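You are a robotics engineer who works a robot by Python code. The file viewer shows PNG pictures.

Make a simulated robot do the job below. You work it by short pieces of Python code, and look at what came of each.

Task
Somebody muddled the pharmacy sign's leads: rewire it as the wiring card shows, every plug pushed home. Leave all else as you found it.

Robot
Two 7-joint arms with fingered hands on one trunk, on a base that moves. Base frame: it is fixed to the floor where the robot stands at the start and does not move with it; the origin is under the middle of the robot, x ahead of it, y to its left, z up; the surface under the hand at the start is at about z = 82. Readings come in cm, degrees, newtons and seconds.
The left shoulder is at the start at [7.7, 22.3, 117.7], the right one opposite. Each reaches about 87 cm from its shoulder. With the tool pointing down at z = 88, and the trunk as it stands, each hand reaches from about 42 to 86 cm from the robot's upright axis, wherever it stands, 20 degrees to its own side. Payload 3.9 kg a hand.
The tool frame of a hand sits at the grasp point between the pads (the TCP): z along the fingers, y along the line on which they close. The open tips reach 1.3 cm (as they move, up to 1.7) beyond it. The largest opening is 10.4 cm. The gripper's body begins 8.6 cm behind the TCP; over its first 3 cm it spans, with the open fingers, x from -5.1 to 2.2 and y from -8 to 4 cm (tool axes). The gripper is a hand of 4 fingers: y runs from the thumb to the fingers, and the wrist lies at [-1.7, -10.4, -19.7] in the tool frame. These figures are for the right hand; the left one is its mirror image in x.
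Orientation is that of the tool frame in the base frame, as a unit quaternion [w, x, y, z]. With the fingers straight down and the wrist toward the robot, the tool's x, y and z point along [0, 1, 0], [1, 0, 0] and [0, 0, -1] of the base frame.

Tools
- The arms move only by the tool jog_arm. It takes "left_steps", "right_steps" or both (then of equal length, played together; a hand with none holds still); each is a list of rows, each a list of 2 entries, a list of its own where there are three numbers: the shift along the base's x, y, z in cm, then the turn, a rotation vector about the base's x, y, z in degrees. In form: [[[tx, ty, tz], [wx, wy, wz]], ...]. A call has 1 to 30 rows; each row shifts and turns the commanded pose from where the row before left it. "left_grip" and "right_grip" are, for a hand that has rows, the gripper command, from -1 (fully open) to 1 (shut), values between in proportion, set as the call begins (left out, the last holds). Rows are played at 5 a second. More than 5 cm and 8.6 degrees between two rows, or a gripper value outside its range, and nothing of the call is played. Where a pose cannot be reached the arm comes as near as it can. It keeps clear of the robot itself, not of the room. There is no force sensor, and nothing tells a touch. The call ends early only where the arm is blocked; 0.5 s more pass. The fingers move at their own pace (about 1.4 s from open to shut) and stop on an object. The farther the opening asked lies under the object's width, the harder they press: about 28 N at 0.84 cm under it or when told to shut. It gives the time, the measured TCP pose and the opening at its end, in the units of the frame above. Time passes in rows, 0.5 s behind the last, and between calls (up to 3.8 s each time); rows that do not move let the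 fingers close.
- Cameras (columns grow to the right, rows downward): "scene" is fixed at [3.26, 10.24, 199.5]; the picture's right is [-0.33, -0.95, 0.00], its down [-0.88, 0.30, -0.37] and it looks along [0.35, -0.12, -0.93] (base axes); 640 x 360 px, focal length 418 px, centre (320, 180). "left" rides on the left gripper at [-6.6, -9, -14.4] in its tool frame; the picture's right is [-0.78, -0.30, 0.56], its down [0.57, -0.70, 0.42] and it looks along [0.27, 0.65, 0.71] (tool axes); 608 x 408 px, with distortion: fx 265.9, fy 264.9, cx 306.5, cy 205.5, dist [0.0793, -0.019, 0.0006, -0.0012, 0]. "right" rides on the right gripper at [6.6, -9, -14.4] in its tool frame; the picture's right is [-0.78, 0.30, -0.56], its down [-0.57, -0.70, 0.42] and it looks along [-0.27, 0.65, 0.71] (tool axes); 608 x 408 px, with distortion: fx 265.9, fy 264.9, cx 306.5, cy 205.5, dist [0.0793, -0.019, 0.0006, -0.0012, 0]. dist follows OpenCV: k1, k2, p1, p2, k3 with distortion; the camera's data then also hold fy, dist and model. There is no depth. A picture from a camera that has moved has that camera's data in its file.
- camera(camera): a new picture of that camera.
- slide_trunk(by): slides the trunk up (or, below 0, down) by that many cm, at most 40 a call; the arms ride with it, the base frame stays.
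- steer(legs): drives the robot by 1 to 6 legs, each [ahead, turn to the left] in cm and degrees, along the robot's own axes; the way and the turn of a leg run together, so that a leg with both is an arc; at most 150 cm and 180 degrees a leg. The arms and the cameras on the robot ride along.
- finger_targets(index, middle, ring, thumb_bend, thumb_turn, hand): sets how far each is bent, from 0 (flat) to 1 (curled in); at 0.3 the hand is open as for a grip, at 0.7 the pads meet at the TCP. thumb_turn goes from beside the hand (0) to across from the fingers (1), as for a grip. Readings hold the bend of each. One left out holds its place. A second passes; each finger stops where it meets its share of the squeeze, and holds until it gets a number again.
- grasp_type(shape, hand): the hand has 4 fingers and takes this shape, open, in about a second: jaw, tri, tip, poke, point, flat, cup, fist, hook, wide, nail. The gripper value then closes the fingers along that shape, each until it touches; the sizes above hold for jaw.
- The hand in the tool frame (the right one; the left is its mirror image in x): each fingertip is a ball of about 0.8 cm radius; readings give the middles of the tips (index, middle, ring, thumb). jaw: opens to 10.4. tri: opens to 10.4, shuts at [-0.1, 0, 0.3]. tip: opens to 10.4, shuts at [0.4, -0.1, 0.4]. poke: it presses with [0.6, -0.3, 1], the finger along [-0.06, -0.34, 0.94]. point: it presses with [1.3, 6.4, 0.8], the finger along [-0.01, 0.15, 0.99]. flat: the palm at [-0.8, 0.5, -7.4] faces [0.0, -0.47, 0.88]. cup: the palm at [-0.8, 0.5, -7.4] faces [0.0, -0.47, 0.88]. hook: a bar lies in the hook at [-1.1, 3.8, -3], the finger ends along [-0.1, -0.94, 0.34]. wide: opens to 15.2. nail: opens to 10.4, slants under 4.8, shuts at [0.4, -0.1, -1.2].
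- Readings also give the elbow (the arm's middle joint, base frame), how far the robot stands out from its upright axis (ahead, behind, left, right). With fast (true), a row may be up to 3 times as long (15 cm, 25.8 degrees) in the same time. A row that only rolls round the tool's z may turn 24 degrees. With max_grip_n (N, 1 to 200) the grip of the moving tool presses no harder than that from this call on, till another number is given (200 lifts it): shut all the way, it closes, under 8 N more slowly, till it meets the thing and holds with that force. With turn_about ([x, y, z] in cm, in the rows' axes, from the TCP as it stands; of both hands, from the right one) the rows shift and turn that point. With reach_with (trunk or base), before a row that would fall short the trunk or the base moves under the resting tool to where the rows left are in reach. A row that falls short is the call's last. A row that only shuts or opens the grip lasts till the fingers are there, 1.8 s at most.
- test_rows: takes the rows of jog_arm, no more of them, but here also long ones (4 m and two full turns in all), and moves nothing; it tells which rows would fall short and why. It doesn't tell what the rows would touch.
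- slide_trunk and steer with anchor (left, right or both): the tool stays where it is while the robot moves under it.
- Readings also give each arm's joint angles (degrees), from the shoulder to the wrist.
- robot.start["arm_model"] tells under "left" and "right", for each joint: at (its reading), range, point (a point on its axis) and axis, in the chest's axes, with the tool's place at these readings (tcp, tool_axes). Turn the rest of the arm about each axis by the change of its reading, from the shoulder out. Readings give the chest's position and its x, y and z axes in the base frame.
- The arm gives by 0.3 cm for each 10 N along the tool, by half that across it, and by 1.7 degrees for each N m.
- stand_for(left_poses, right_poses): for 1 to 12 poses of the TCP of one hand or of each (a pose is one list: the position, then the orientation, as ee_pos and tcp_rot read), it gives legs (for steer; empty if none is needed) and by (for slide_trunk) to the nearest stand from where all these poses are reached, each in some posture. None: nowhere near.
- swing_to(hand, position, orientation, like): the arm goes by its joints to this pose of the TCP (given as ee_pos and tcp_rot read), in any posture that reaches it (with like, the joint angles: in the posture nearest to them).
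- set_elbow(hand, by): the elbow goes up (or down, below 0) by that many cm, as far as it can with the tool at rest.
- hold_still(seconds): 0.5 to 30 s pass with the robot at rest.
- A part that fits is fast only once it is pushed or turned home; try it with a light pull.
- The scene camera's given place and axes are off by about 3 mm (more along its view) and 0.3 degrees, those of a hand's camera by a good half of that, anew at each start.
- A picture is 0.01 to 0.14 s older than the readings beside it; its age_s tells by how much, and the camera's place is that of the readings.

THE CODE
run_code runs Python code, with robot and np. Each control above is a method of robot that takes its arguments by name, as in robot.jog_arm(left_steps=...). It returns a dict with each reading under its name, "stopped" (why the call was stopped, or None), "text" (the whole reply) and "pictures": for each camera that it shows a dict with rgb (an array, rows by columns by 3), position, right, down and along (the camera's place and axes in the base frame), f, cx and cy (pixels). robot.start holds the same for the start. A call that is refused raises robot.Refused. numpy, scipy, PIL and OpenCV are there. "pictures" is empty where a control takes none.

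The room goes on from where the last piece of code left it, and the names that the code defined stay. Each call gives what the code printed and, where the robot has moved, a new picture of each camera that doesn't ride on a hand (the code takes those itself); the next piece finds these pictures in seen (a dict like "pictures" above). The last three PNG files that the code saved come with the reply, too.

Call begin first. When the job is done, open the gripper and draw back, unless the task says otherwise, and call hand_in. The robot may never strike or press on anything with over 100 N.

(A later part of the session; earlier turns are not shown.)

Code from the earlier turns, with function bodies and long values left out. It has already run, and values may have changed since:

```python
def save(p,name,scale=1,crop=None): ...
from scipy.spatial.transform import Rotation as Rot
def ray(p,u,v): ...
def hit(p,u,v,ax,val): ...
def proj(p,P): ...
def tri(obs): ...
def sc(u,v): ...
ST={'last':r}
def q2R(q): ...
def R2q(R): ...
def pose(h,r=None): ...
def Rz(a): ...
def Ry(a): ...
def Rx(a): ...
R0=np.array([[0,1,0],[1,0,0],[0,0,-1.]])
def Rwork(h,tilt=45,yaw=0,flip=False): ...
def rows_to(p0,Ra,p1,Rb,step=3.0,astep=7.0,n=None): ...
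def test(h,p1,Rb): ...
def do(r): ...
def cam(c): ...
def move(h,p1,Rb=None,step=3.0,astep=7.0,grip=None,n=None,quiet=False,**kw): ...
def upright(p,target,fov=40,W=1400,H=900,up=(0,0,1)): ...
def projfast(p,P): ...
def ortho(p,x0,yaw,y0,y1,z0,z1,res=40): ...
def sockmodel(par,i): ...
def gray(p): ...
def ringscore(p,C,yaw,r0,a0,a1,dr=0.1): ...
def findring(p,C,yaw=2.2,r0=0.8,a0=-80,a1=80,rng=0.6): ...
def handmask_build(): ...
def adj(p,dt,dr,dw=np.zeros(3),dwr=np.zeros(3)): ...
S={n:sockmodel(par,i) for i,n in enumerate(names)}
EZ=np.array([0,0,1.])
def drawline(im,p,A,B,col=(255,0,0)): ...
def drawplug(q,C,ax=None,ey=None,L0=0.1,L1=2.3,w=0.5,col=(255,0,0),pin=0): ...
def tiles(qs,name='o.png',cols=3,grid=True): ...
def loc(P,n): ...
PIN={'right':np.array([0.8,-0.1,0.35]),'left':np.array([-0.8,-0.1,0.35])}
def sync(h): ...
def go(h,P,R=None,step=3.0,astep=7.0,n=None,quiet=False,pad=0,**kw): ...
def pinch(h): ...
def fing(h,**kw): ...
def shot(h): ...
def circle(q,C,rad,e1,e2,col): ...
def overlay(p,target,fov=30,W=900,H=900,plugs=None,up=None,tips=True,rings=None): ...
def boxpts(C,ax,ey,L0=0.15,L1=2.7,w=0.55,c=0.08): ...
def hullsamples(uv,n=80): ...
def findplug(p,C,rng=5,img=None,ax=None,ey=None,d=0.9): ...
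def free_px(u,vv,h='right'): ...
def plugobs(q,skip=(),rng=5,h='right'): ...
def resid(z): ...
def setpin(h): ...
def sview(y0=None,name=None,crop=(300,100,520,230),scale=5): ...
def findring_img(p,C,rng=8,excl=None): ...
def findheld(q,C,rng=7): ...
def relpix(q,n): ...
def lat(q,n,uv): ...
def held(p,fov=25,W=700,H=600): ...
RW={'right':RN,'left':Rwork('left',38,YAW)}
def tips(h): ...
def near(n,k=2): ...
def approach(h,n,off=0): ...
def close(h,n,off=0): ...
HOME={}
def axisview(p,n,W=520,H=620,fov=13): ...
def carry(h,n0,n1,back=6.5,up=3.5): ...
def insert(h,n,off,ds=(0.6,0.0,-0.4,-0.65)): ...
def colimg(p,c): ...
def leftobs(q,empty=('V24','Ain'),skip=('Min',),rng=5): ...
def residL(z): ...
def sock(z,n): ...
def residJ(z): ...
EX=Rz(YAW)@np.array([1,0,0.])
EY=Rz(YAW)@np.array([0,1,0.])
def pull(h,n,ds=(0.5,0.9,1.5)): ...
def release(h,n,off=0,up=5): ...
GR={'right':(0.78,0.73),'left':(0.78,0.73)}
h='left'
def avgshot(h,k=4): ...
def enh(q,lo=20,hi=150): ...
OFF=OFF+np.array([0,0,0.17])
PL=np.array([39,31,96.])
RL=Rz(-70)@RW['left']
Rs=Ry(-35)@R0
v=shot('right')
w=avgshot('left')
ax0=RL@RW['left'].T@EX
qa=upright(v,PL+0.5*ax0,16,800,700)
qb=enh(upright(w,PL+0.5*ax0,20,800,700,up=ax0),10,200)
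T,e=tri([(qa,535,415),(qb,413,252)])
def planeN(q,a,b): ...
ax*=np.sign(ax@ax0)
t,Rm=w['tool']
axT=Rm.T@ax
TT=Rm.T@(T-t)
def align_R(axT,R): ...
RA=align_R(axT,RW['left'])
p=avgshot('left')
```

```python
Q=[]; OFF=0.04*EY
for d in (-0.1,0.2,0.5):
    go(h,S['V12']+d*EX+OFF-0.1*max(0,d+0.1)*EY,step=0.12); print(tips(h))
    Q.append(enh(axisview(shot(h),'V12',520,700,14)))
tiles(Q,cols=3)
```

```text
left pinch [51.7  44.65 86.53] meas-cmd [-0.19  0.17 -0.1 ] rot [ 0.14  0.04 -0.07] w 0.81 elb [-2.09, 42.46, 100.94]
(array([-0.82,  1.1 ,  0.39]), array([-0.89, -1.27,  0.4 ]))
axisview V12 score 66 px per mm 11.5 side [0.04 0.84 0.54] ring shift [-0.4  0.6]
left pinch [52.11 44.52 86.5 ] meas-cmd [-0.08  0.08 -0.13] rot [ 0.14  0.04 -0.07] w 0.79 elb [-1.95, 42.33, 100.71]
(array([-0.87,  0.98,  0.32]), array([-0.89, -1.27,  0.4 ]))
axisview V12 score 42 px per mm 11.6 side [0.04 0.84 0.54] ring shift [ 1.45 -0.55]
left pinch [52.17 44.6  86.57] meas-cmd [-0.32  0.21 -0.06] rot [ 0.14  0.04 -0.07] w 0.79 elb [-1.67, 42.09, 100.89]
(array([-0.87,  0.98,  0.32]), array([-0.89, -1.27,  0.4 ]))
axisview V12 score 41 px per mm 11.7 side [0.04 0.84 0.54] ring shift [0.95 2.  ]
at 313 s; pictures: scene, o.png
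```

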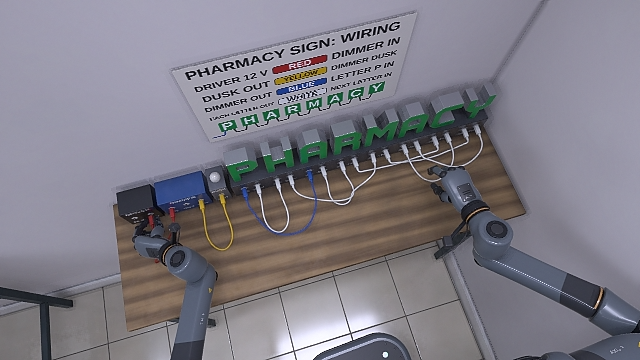

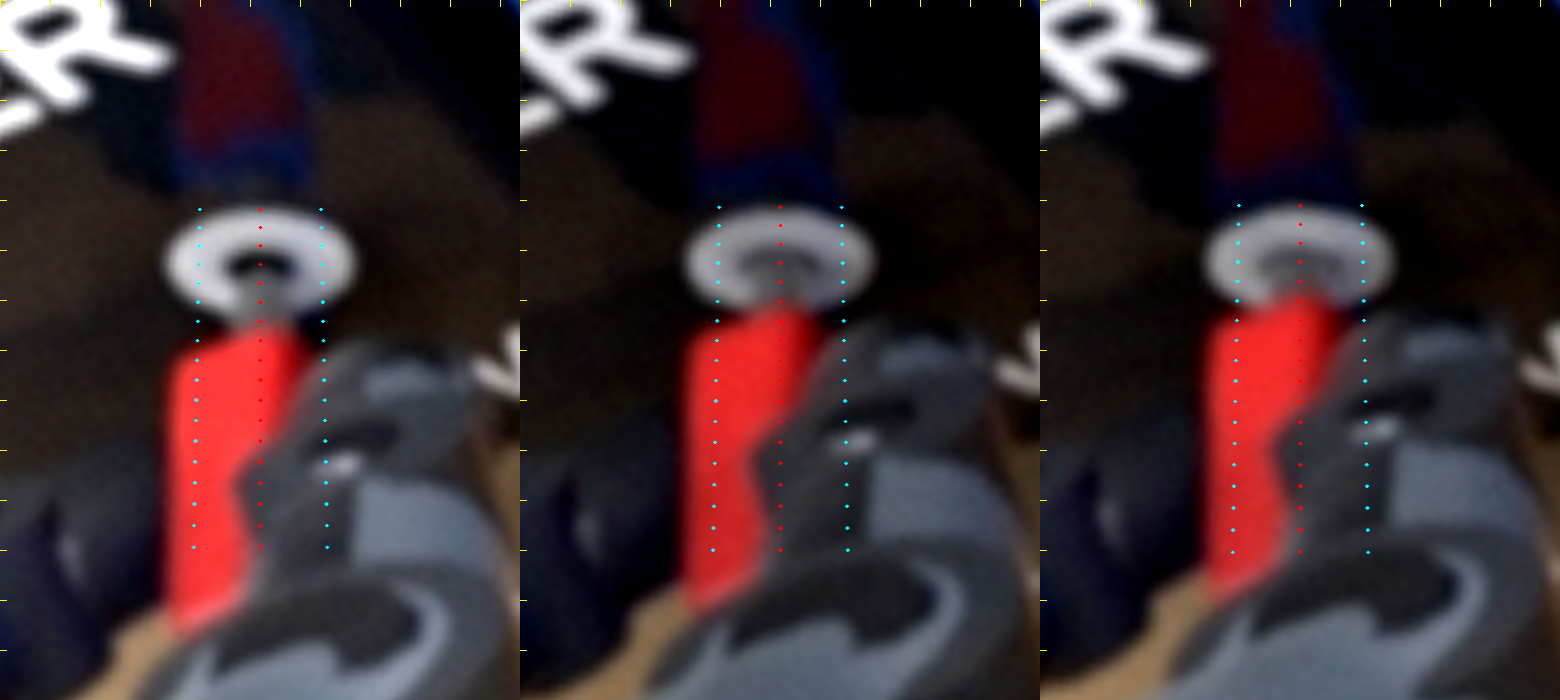

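```python
Q=[]
for d in (0.75,1.0,1.25):
    go(h,S['V12']+d*EX+OFF-0.1*EY,step=0.12); print(tips(h))
    Q.append(enh(axisview(shot(h),'V12',520,700,14)))
tiles(Q,cols=3)
```

```text
left pinch [52.43 44.54 86.51] meas-cmd [-0.31  0.19 -0.11] rot [ 0.24 -0.07 -0.02] w 0.79 elb [-1.3, 41.92, 101.12]
(array([-0.87,  0.98,  0.32]), array([-0.65, -1.22,  0.38]))
axisview V12 score 37 px per mm 11.6 side [0.04 0.84 0.54] ring shift [1.3  1.05]
left pinch [52.52 44.48 86.64] meas-cmd [-0.47  0.15  0.02] rot [ 0.24 -0.07 -0.02] w 0.78 elb [-1.55, 41.99, 100.95]
(array([-0.87,  0.98,  0.32]), array([-0.65, -1.22,  0.38]))
axisview V12 score 34 px per mm 11.7 side [0.04 0.84 0.54] ring shift [ 1.35 -1.3 ]
left pinch [52.71 44.71 86.51] meas-cmd [-0.53  0.39 -0.11] rot [ 0.24 -0.07 -0.02] w 0.78 elb [-0.93, 42.0, 100.76]
(array([-0.87,  0.98,  0.32]), array([-0.65, -1.22,  0.38]))
axisview V12 score 22 px per mm 11.9 side [0.04 0.84 0.54] ring shift [1.05 0.8 ]
at 315 s; pictures: scene, o.png
```

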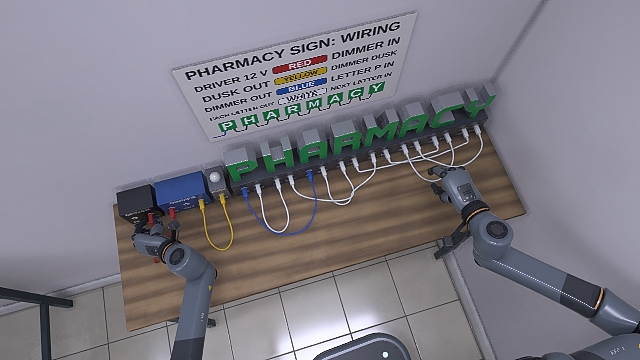

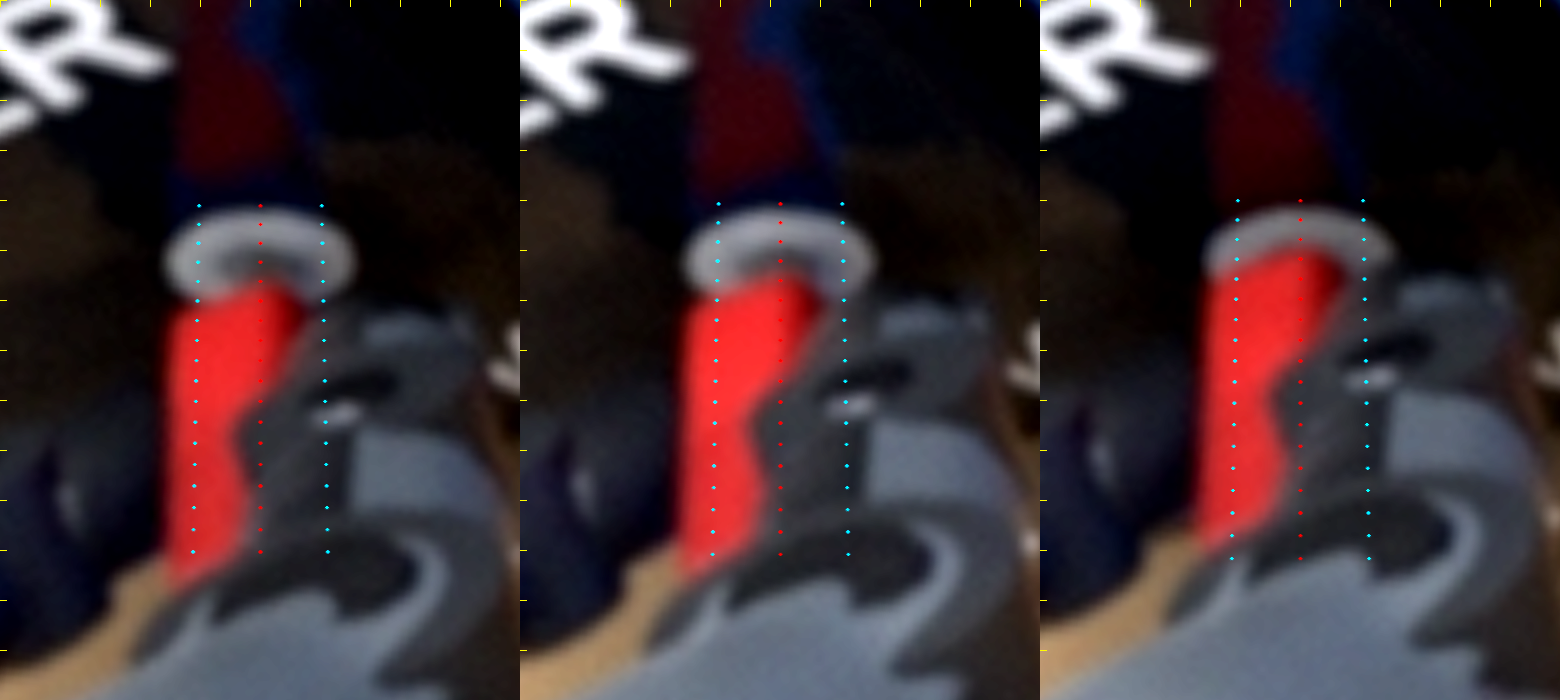

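```python
go(h,S['V12']+1.38*EX+OFF-0.15*EY,step=0.1); a=enh(axisview(shot(h),'V12',520,600,14))
go(h,S['V12']+0.85*EX+OFF-0.05*EY,step=0.15)
setpin(h); HOME[h]=pinch(h)-S['V12']-0.15*EX; print(HOME[h]@EX,HOME[h])
b=release(h,'V12'); p=avgshot(h)
tiles([upright(p,S['V12']-EX-2*EY,40,900,700,up=EX),overlay(p,S['V12']-EX-2*EY,40,900,700,['V12','DimIn'],tips=False)],cols=2); save(a,'o1.png')
```

```text
left pinch [52.78 44.46 86.67] meas-cmd [-0.58  0.19  0.05] rot [ 0.24 -0.07 -0.02] w 0.78 elb [-1.12, 41.79, 100.94]
axisview V12 score 17 px per mm 11.9 side [0.04 0.84 0.54] ring shift [0.65 0.1 ]
left pinch [52.82 44.49 86.52] meas-cmd [-0.02  0.1  -0.1 ] rot [ 0.19 -0.06 -0.17] w 0.8 elb [-1.14, 42.15, 100.97]
-1.2943117325426576 [-1.3  -0.17  0.08]
left idx [-0.8   1.9   0.37] thb [-0.93 -2.18  0.35] gap 2.48 bend [0.62, 1.0, 1.0, 0.6, 0.95] w 2.47
at 321 s; pictures: scene, o.png, o1.png
```

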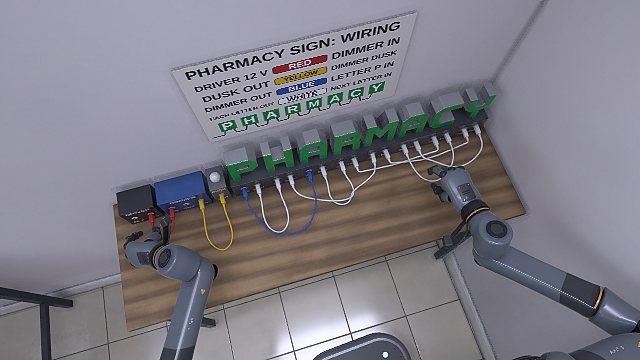

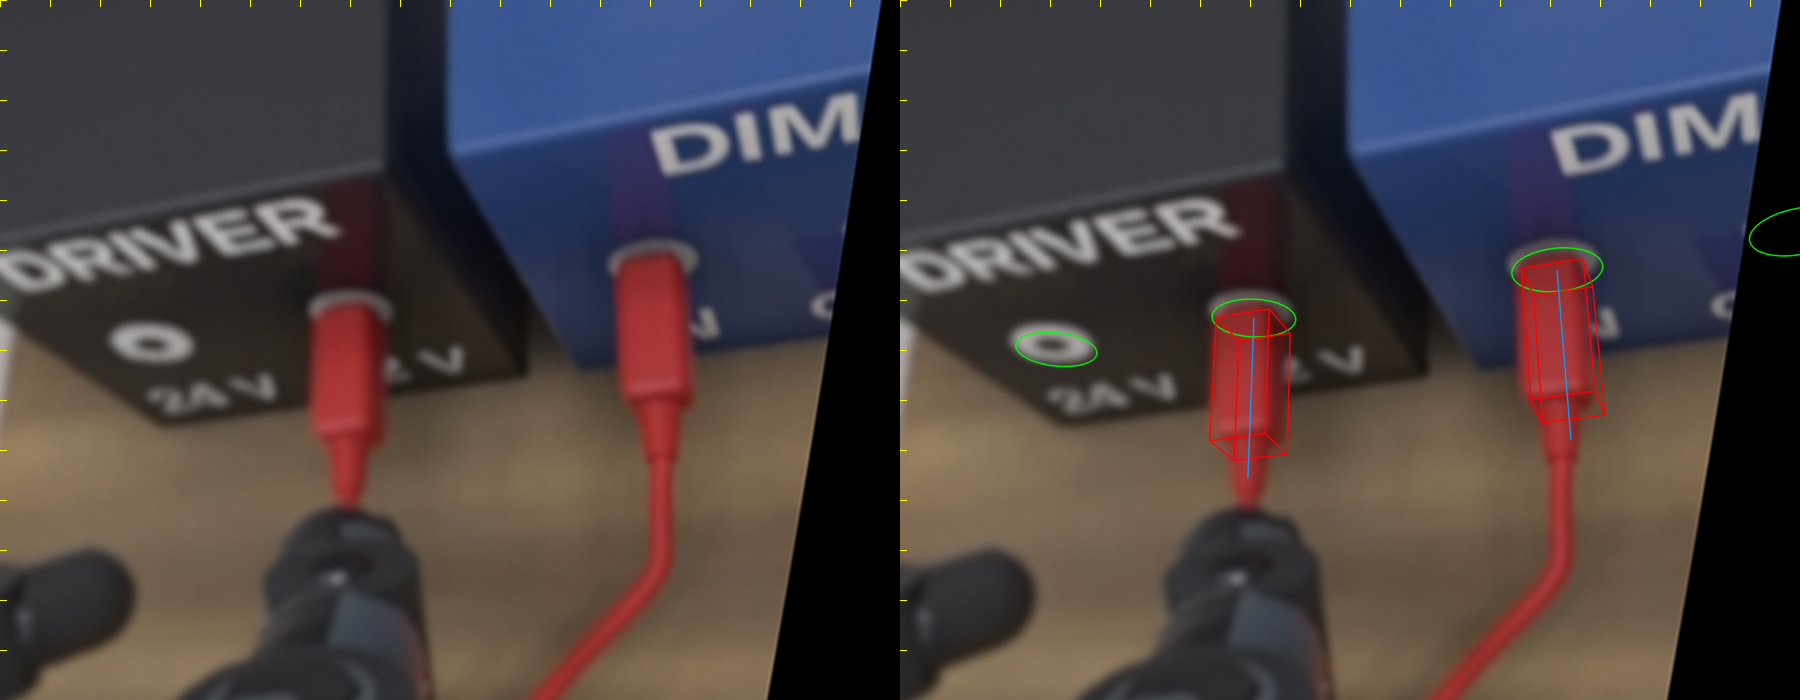

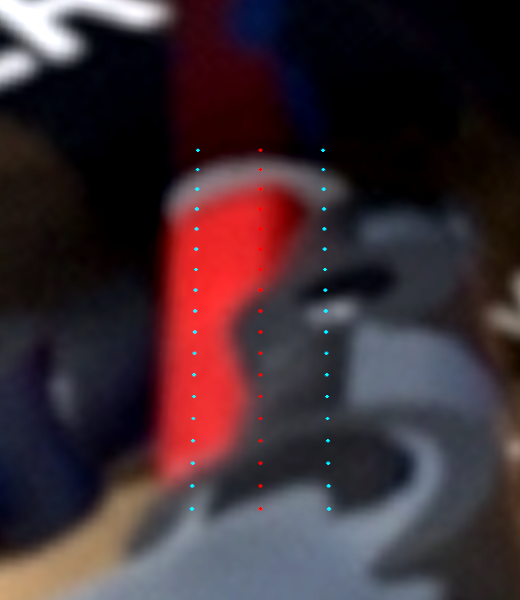

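```python
go('left',[40,34,97],step=3)
go('right',[36,-12,92],Ry(-42)@R0,step=3)
v=shot('right'); a=upright(v,S['Ain']-2*EX,30,1000,600); 
b=overlay(v,S['Ain']-2*EX,30,1000,600,['Ain','Aout','Hout'],up=EZ,tips=False); tiles([a,b],'o1.png',cols=1)
go('right',[32,-35,99],Rs)
go('left',S['Ain']-9*EX+[0,4,7],step=3)
approach('left','Ain',0.15*EX+[0,0,0.08])
```

```text
left pinch [39.95 34.24 96.84] meas-cmd [-0.05  0.24 -0.16] rot [ 0.13 -0.18  0.32] w 2.46 elb [-1.95, 44.49, 103.33]
right pinch [ 36.   -12.14  91.96] meas-cmd [-0.   -0.14 -0.04] rot [-0.08 -0.02 -0.03] w 2.21 elb [-6.48, -41.13, 97.01]
right pinch [ 31.89 -35.04  99.02] meas-cmd [-0.11 -0.04  0.02] rot [0.08 0.   0.02] w 2.21 elb [-19.68, -50.86, 114.76]
left pinch [40.44  2.42 93.54] meas-cmd [-0.24 -0.03 -0.09] rot [ 0.02 -0.07  0.29] w 2.46 elb [6.56, 19.72, 97.53]
left pinch [42.58 -1.63 92.48] meas-cmd [-0.09  0.02 -0.15] rot [ 0.13 -0.07  0.32] w 2.46 elb [7.67, 15.91, 99.46]
left idx [-0.8   1.9   0.37] thb [-0.85 -1.94  0.28] gap 2.24 bend [0.62, 1.0, 1.0, 0.63, 0.95] w 2.21
left pinch [48.19 -1.83 89.61] meas-cmd [-0.13  0.1  -0.1 ] rot [ 0.02 -0.07  0.29] w 2.21 elb [10.14, 14.28, 103.57]
left pinch [48.27 -1.9  86.65] meas-cmd [-0.05  0.03 -0.05] rot [ 0.02 -0.18  0.29] w 2.21 elb [10.56, 14.09, 103.71]
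(array([-0.8 ,  1.9 ,  0.37]), array([-0.85, -1.94,  0.28])) [59.9, -1.7, -63.7, 49.5, 5.2, -97.0, 160.6]
at 335 s; pictures: scene, o1.png, o.png
```

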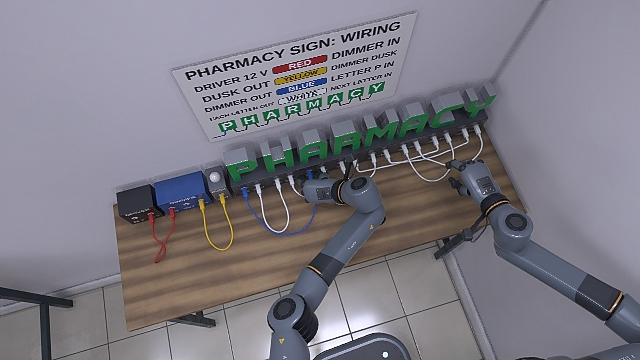

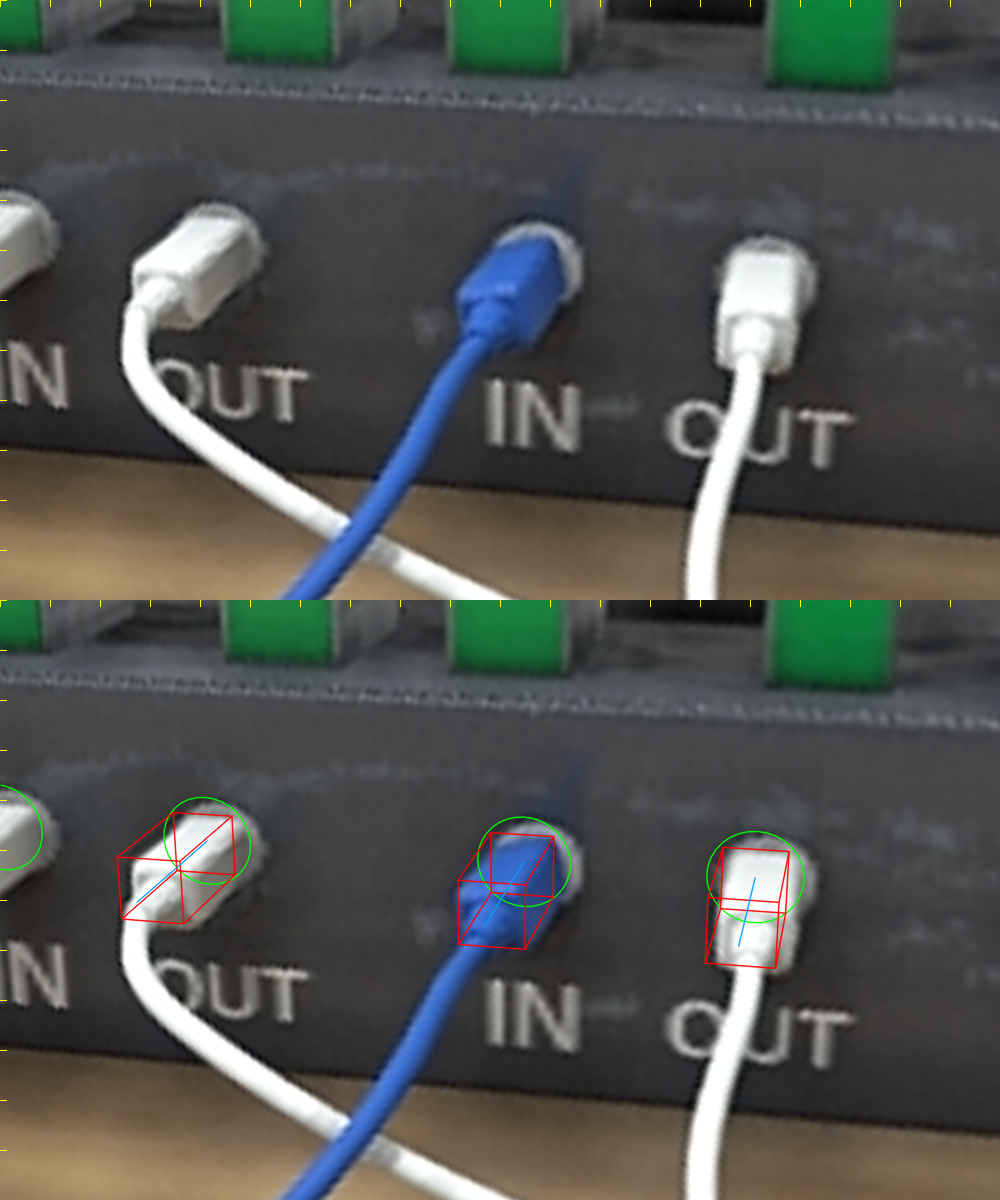

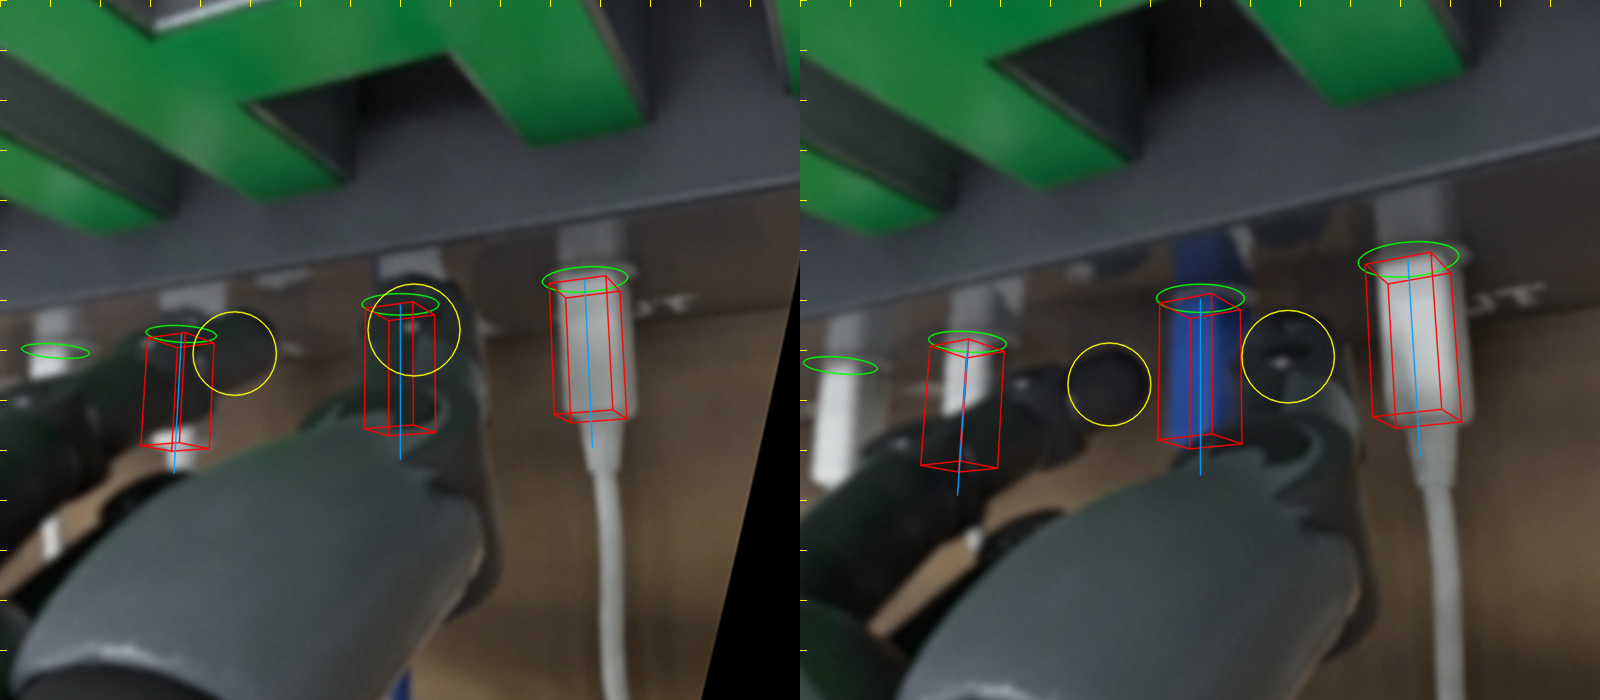

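```python
h='left'; n='Ain'; off=0.2*EX+np.array([0,0,0.08])
Rroll=Rot.from_rotvec(-11*EX,degrees=True).as_matrix()
print('thumb side goes',(Rroll@(-EY))[2])
go(h,S[n]-1.5*EX+off,Rroll@RW[h],astep=3)
GR['left']=(0.79,0.735)
p=close(h,n,off); Q=[held(p,20,400,500)]+pull(h,n); tiles(Q,cols=4)
```

```text
thumb side goes 0.1908089953765448
left pinch [48.27 -1.86 86.44] meas-cmd [-0.1   0.06 -0.26] rot [0.06 0.12 0.37] w 2.21 elb [10.19, 17.17, 102.31]
left idx [-0.76  1.35  0.34] thb [-0.86 -1.19  0.32] gap 0.94 bend [0.65, 1.0, 1.0, 0.67, 0.96] w 1.05
left idx [-0.74  1.13  0.35] thb [-0.74 -1.29  0.28] gap 0.82 bend [0.67, 1.0, 1.0, 0.68, 0.97] w 0.79
left pinch [48.21 -1.95 86.46] meas-cmd [-0.15 -0.02 -0.25] rot [0.1  0.11 0.26] w 0.79 elb [10.17, 17.02, 102.36]
home -1.3688287801333183 -0.001832934137542138 0.07082179877060923 (array([-0.74,  1.13,  0.35]), array([-0.74, -1.29,  0.28]))
left pinch [48.04 -1.92 86.55] meas-cmd [ 0.24 -0.02 -0.15] rot [ 0.14 -0.01  0.17] w 0.82 elb [9.92, 17.08, 102.07]
0.5 (array([-0.74,  1.13,  0.35]), array([-0.88, -1.18,  0.33]))
left pinch [47.7  -1.78 86.51] meas-cmd [ 0.3   0.11 -0.19] rot [ 0.14 -0.01  0.17] w 0.83 elb [10.15, 17.15, 101.92]
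0.9 (array([-0.74,  1.13,  0.35]), array([-0.88, -1.18,  0.33]))
left pinch [46.83 -1.84 86.61] meas-cmd [ 0.02  0.01 -0.09] rot [0.06 0.12 0.37] w 0.82 elb [9.86, 17.31, 101.31]
1.5 (array([-0.74,  1.13,  0.35]), array([-0.83, -1.13,  0.27]))
at 343 s; pictures: scene, o.png
```

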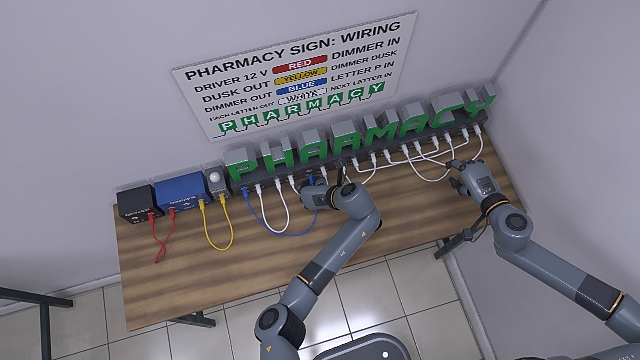

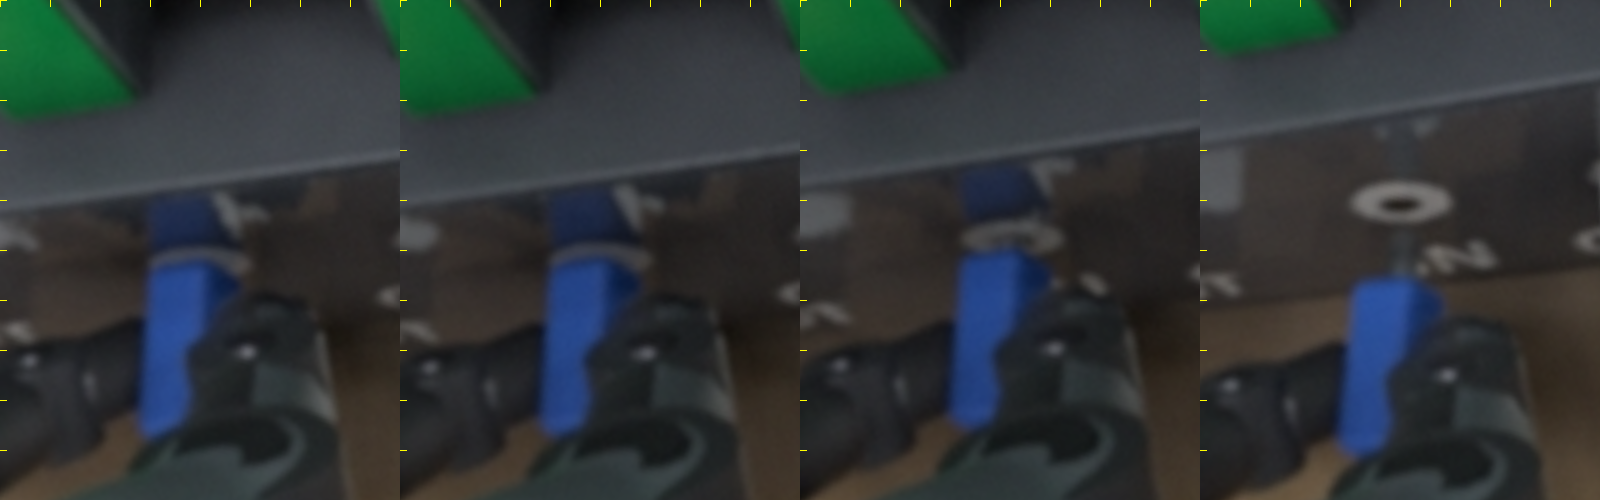

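```python
go(h,S[n]+HOME[h]-6*EX+[0,0,4],step=1.5)
go(h,[40,12,95],RW['left'],step=2.5)
PL=np.array([39,26,96.])
go(h,PL,RL,step=2); print(tips(h))
go('right',[32,-15,97],Rs)
go('right',PL+[-5,-16,-3],Rz(16)@Rs,step=2.5)
v=shot('right'); w=avgshot('left')
qa=upright(v,PL-0.3*ax0,22,1000,700); qb=enh(upright(w,PL+0.5*ax0,20,700,700,up=ax0),10,200)
save(np.hstack([qa['rgb'],qb['rgb']]),'o.png')
```

```text
left pinch [42.29 -1.55 90.44] meas-cmd [-0.01  0.08 -0.26] rot [ 0.03 -0.01  0.13] w 0.82 elb [9.0, 20.25, 100.28]
left pinch [39.85 12.02 94.81] meas-cmd [-0.15  0.02 -0.19] rot [-0.15  0.05  0.1 ] w 0.81 elb [4.54, 26.88, 96.42]
left pinch [39.12 25.94 95.9 ] meas-cmd [ 0.12 -0.06 -0.1 ] rot [0.33 0.12 0.26] w 0.77 elb [-8.22, 47.98, 106.07]
(array([-0.74,  1.13,  0.35]), array([-0.83, -1.13,  0.27]))
right pinch [ 31.91 -14.96  96.81] meas-cmd [-0.09  0.04 -0.19] rot [-0.05  0.03 -0.1 ] w 2.21 elb [-6.29, -46.21, 103.44]
right pinch [33.99  9.85 93.02] meas-cmd [-0.01 -0.15  0.02] rot [-0.28 -0.02 -0.24] w 2.21 elb [4.96, -30.21, 97.13]
at 354 s; pictures: scene, o.png
```

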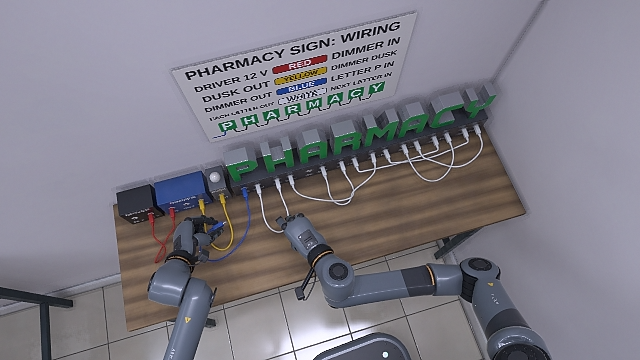

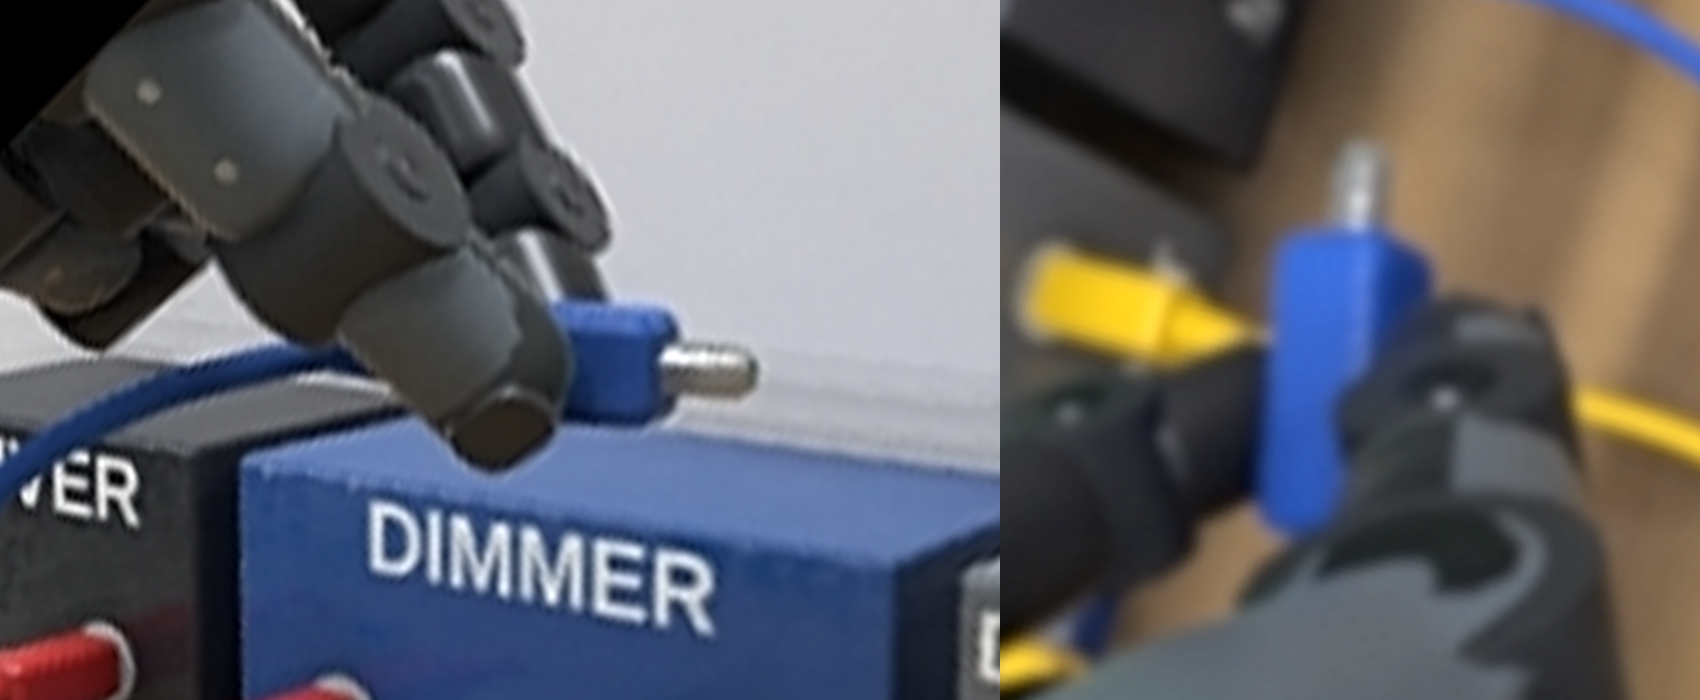

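```python
def inhand(h,qa,ta,la,qb,tb,lb,w,ax0,PLx):
    T,e=tri([(qa,*ta),(qb,*tb)]); print('tip',T,e,'rel pinch',(T-PLx)@ax0,(T-PLx)@np.cross(EZ,ax0),(T-PLx)[2])
    o,d=ray(qb,*tb); T=o+d*((T-o)@d)
    ax=np.cross(planeN(qa,*la),planeN(qb,*lb)); ax/=np.linalg.norm(ax); ax*=np.sign(ax@ax0)
    print('yaw',np.degrees(np.arcsin(ax@np.cross(EZ,ax0))),'pitch',np.degrees(np.arcsin(ax[2])))
    t,Rm=w['tool']; axT=Rm.T@ax; TT=Rm.T@(T-t); dd=TT-PIN[h]; print('pinch to tip along',dd@axT,'across',Rm@(dd-axT*(dd@axT)))
    return axT,TT
axT,TT=inhand('left',qa,(733,371),((733,371),(310,357)),qb,(362,168),((275,250),(255,500)),w,ax0,PL)
go('right',[32,0,97],Rs,step=2.5); go('right',[32,-30,99],Rs)
RA=align_R(axT,RW['left']); print(Rot.from_matrix(RA@RW['left'].T).as_rotvec(degrees=True))
PIN['left']=TT.copy()
go('left',S['DimOut']-4.5*EX+[0,0,4],RA,step=2)
go('left',S['DimOut']-2*EX+[0,0,0.3],RA,step=1)
go('left',S['DimOut']-0.7*EX,RA,step=0.6)
p=avgshot('left'); print(tips('left'),ST['last']['left_joint angles'])
tiles([enh(axisview(p,'DimOut',620,700,16)),held(p,45,620,700)],cols=2)
```

```text
tip [39.58 23.84 95.92] [0.01, 0.01] rel pinch 2.2333389606082723 -0.08664516967890318 -0.08120766345057007
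yaw -5.704594618375472 pitch 1.8399541960318035
pinch to tip along 2.162510121097233 across [ 0.04  0.01 -0.04]
right pinch [31.83 -0.21 97.02] meas-cmd [-0.17 -0.21  0.02] rot [-0.01  0.13 -0.51] w 2.21 elb [2.41, -33.79, 96.61]
right pinch [ 31.85 -30.11  99.07] meas-cmd [-0.15 -0.11  0.07] rot [ 0.1   0.03 -0.05] w 2.21 elb [-17.12, -50.92, 112.76]
[0.09 1.8  5.62]
left pinch [46.99 34.35 90.53] meas-cmd [ 0.   -0.17 -0.09] rot [ 0.15 -0.05  0.18] w 0.76 elb [0.66, 36.76, 97.55]
left pinch [49.52 34.34 86.84] meas-cmd [ 0.03 -0.05 -0.08] rot [ 0.18 -0.05  0.07] w 0.76 elb [1.57, 35.21, 97.03]
left pinch [50.85 34.35 86.52] meas-cmd [ 0.07  0.03 -0.1 ] rot [ 0.18 -0.05  0.07] w 0.76 elb [2.74, 34.87, 98.14]
(array([-0.74,  1.13,  0.35]), array([-0.83, -1.13,  0.27])) [31.3, 32.6, -32.7, 80.1, -6.2, -86.6, 136.0]
axisview DimOut score 44 px per mm 12.1 side [0.04 0.85 0.52] ring shift [2.4  0.75]
at 363 s; pictures: scene, o.png
```

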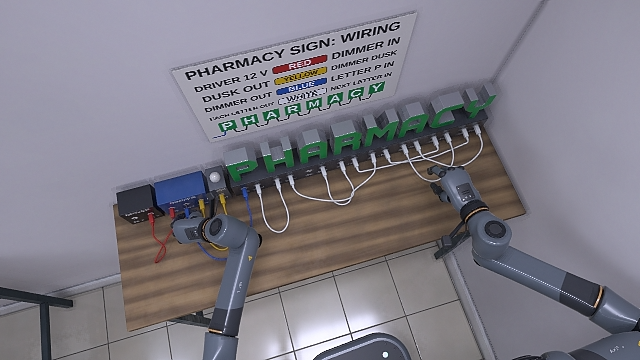

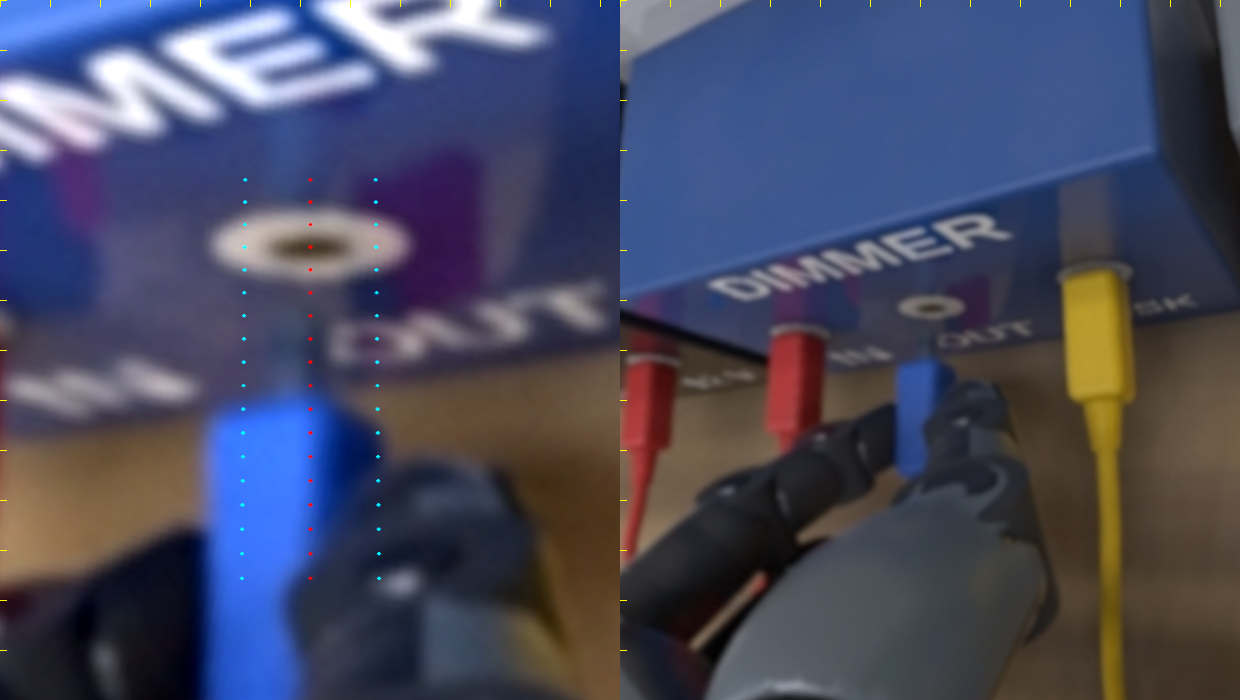

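```python
def feed(h,n,off,ds,comp=0.0):
    Q=[]
    for d in ds:
        go(h,S[n]+d*EX+off+comp*max(0,min(d-0.15,0.9))*EY,step=0.12); print(d,tips(h))
        q=axisview(shot(h),n,400,620,11); Q.append(enh(q,10,200) if h=='left' else q)
        if ST['last'][h+'_width']<0.62: print('slip?'); break
    return Q
OFF=-0.16*EY+np.array([0,0,0.06])
go(h,S['DimOut']-0.6*EX+OFF)
tiles(feed(h,'DimOut',OFF,(-0.3,0.1,0.45),-0.2),cols=3)
```

```text
left pinch [50.85 34.22 86.55] meas-cmd [-0.03  0.06 -0.13] rot [ 0.18 -0.05  0.07] w 0.76 elb [2.82, 34.57, 97.93]
left pinch [51.15 34.15 86.66] meas-cmd [-0.03  0.01 -0.02] rot [ 0.18 -0.05  0.07] w 0.76 elb [3.31, 34.62, 98.25]
-0.3 (array([-0.74,  1.13,  0.35]), array([-0.83, -1.13,  0.27]))
axisview DimOut score 36 px per mm 11.4 side [0.04 0.85 0.52] ring shift [ 0.05 -0.25]
left pinch [51.37 34.17 86.63] meas-cmd [-0.2   0.05 -0.05] rot [ 0.18 -0.05  0.07] w 0.76 elb [3.43, 34.23, 97.98]
0.1 (array([-0.74,  1.13,  0.35]), array([-0.7 , -1.13,  0.36]))
axisview DimOut score 27 px per mm 11.5 side [0.04 0.85 0.52] ring shift [2.9 1.2]
left pinch [51.63 34.12 86.6 ] meas-cmd [-0.29  0.07 -0.08] rot [ 0.15 -0.05  0.18] w 0.76 elb [3.34, 34.43, 98.22]
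0.45 (array([-0.74,  1.13,  0.35]), array([-0.7 , -1.13,  0.36]))
axisview DimOut score 26 px per mm 11.5 side [0.04 0.85 0.52] ring shift [0.45 0.3 ]
at 367 s; pictures: scene, o.png
```

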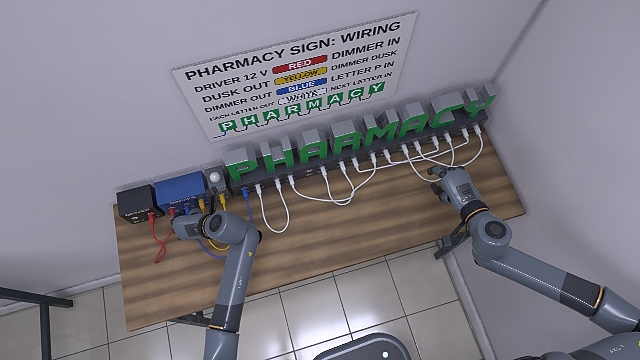

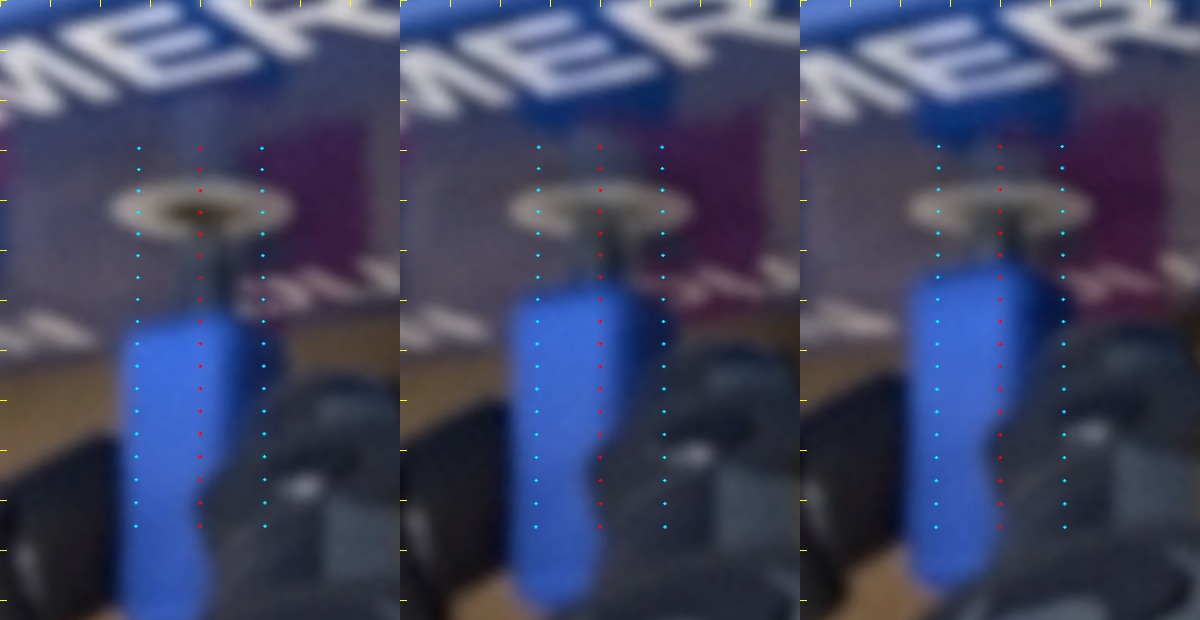

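```python
tiles(feed(h,'DimOut',OFF,(0.75,1.0,1.2,1.38),-0.2),cols=4)
```

```text
left pinch [51.73 34.24 86.65] meas-cmd [-0.49  0.27 -0.03] rot [ 0.11 -0.05  0.29] w 0.79 elb [3.88, 34.08, 98.23]
0.75 (array([-0.76,  1.22,  0.47]), array([-0.59, -1.15,  0.31]))
axisview DimOut score 21 px per mm 11.5 side [0.04 0.85 0.52] ring shift [2.15 0.75]
left pinch [52.   34.17 86.65] meas-cmd [-0.46  0.25 -0.04] rot [0.22 0.06 0.32] w 0.79 elb [3.92, 33.77, 98.32]
1.0 (array([-0.78,  1.18,  0.55]), array([-0.59, -1.15,  0.31]))
axisview DimOut score 18 px per mm 11.6 side [0.04 0.85 0.52] ring shift [2.55 3.2 ]
left pinch [52.44 33.95 86.63] meas-cmd [-0.22  0.05 -0.05] rot [ 0.22 -0.05  0.32] w 0.79 elb [4.41, 34.15, 98.49]
1.2 (array([-0.78,  1.18,  0.55]), array([-0.59, -1.15,  0.31]))
axisview DimOut score 11 px per mm 11.5 side [0.04 0.85 0.52] ring shift [1.5  1.75]
left pinch [52.42 33.97 86.63] meas-cmd [-0.42  0.08 -0.05] rot [ 0.22 -0.05  0.32] w 0.79 elb [4.08, 33.42, 98.46]
1.38 (array([-0.78,  1.18,  0.55]), array([-0.59, -1.15,  0.31]))
axisview DimOut score 9 px per mm 11.6 side [0.04 0.85 0.52] ring shift [ 1.  -1.7]
at 370 s; pictures: scene, o.png
```

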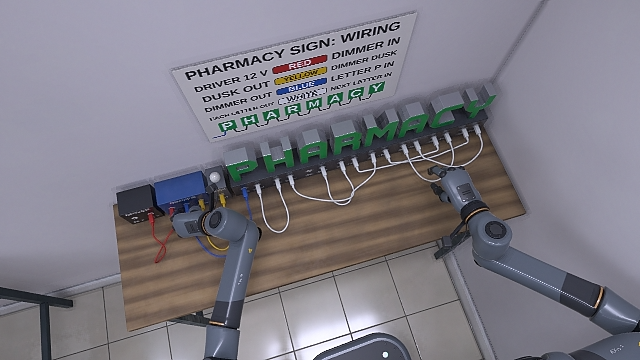

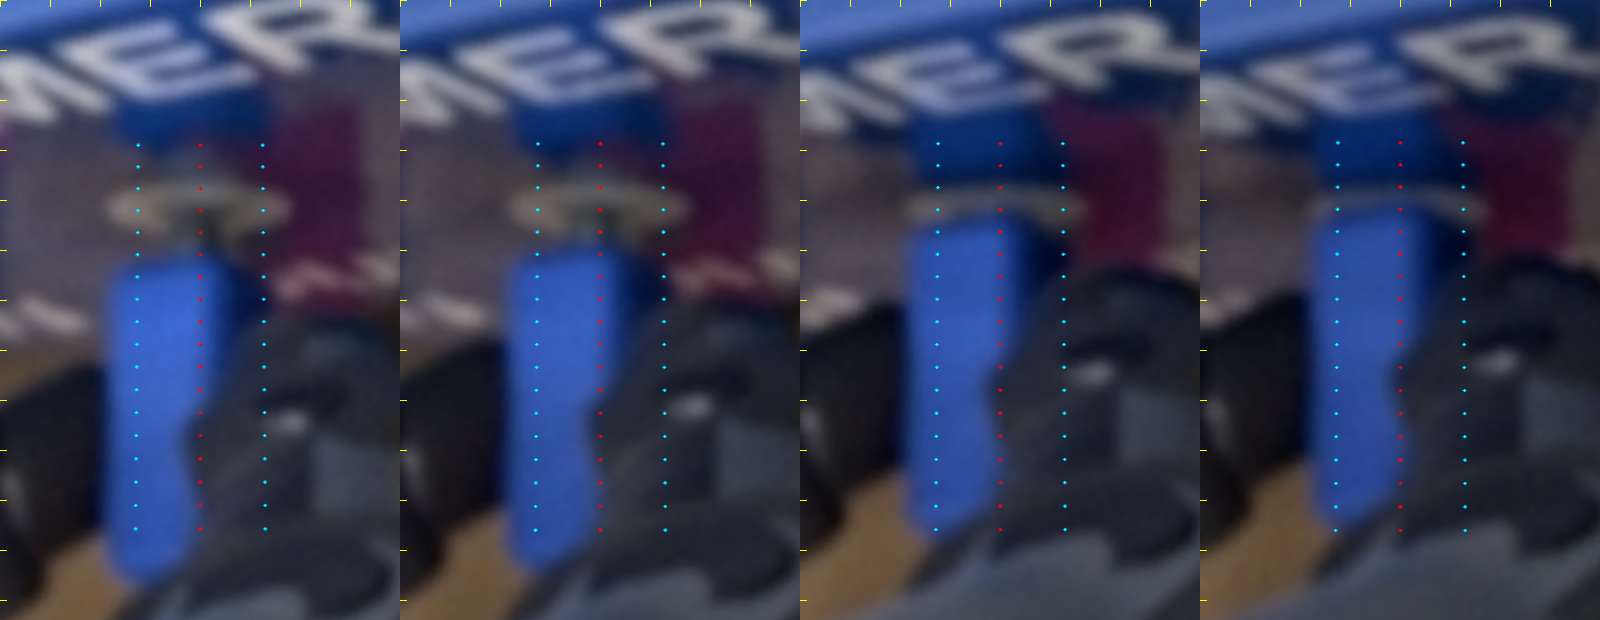

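```python
def finish(h,n,off,d_push,d_rest,comp=0.0):
    go(h,S[n]+d_push*EX+off+comp*EY,step=0.1); a=axisview(shot(h),n,400,700,11)
    go(h,S[n]+d_rest*EX+off+0.3*comp*EY,step=0.15,quiet=True)
    setpin(h); HOME[h]=pinch(h)-S[n]-0.15*EX
    release(h,n); p=avgshot(h)
    b=upright(p,S[n]-EX,40,1000,700,up=EX); save(np.hstack([a['rgb'],b['rgb']]),'o.png')
finish('left','DimOut',OFF,1.5,1.0,-0.2)
go('left',[36,40,100],step=3); go('left',[30,48,104],Ry(-20)@R0)
```

```text
left pinch [52.47 33.97 86.6 ] meas-cmd [-0.49  0.11 -0.09] rot [0.22 0.06 0.32] w 0.79 elb [4.6, 33.97, 98.89]
axisview DimOut score 9 px per mm 11.6 side [0.04 0.86 0.5 ] ring shift [-1.4   8.35]
left idx [-0.78  1.93  0.39] thb [-0.93 -1.91  0.46] gap 2.24 bend [0.61, 1.0, 1.0, 0.65, 0.95] w 2.36
left pinch [35.88 40.19 99.97] meas-cmd [-0.12  0.19 -0.03] rot [-0.26 -0.06  0.07] w 2.37 elb [-7.55, 43.51, 98.67]
left pinch [ 29.98  48.18 103.86] meas-cmd [-0.02  0.18 -0.14] rot [ 0.05 -0.28  0.17] w 2.37 elb [-21.6, 50.46, 113.65]
at 381 s; pictures: scene, o.png
```

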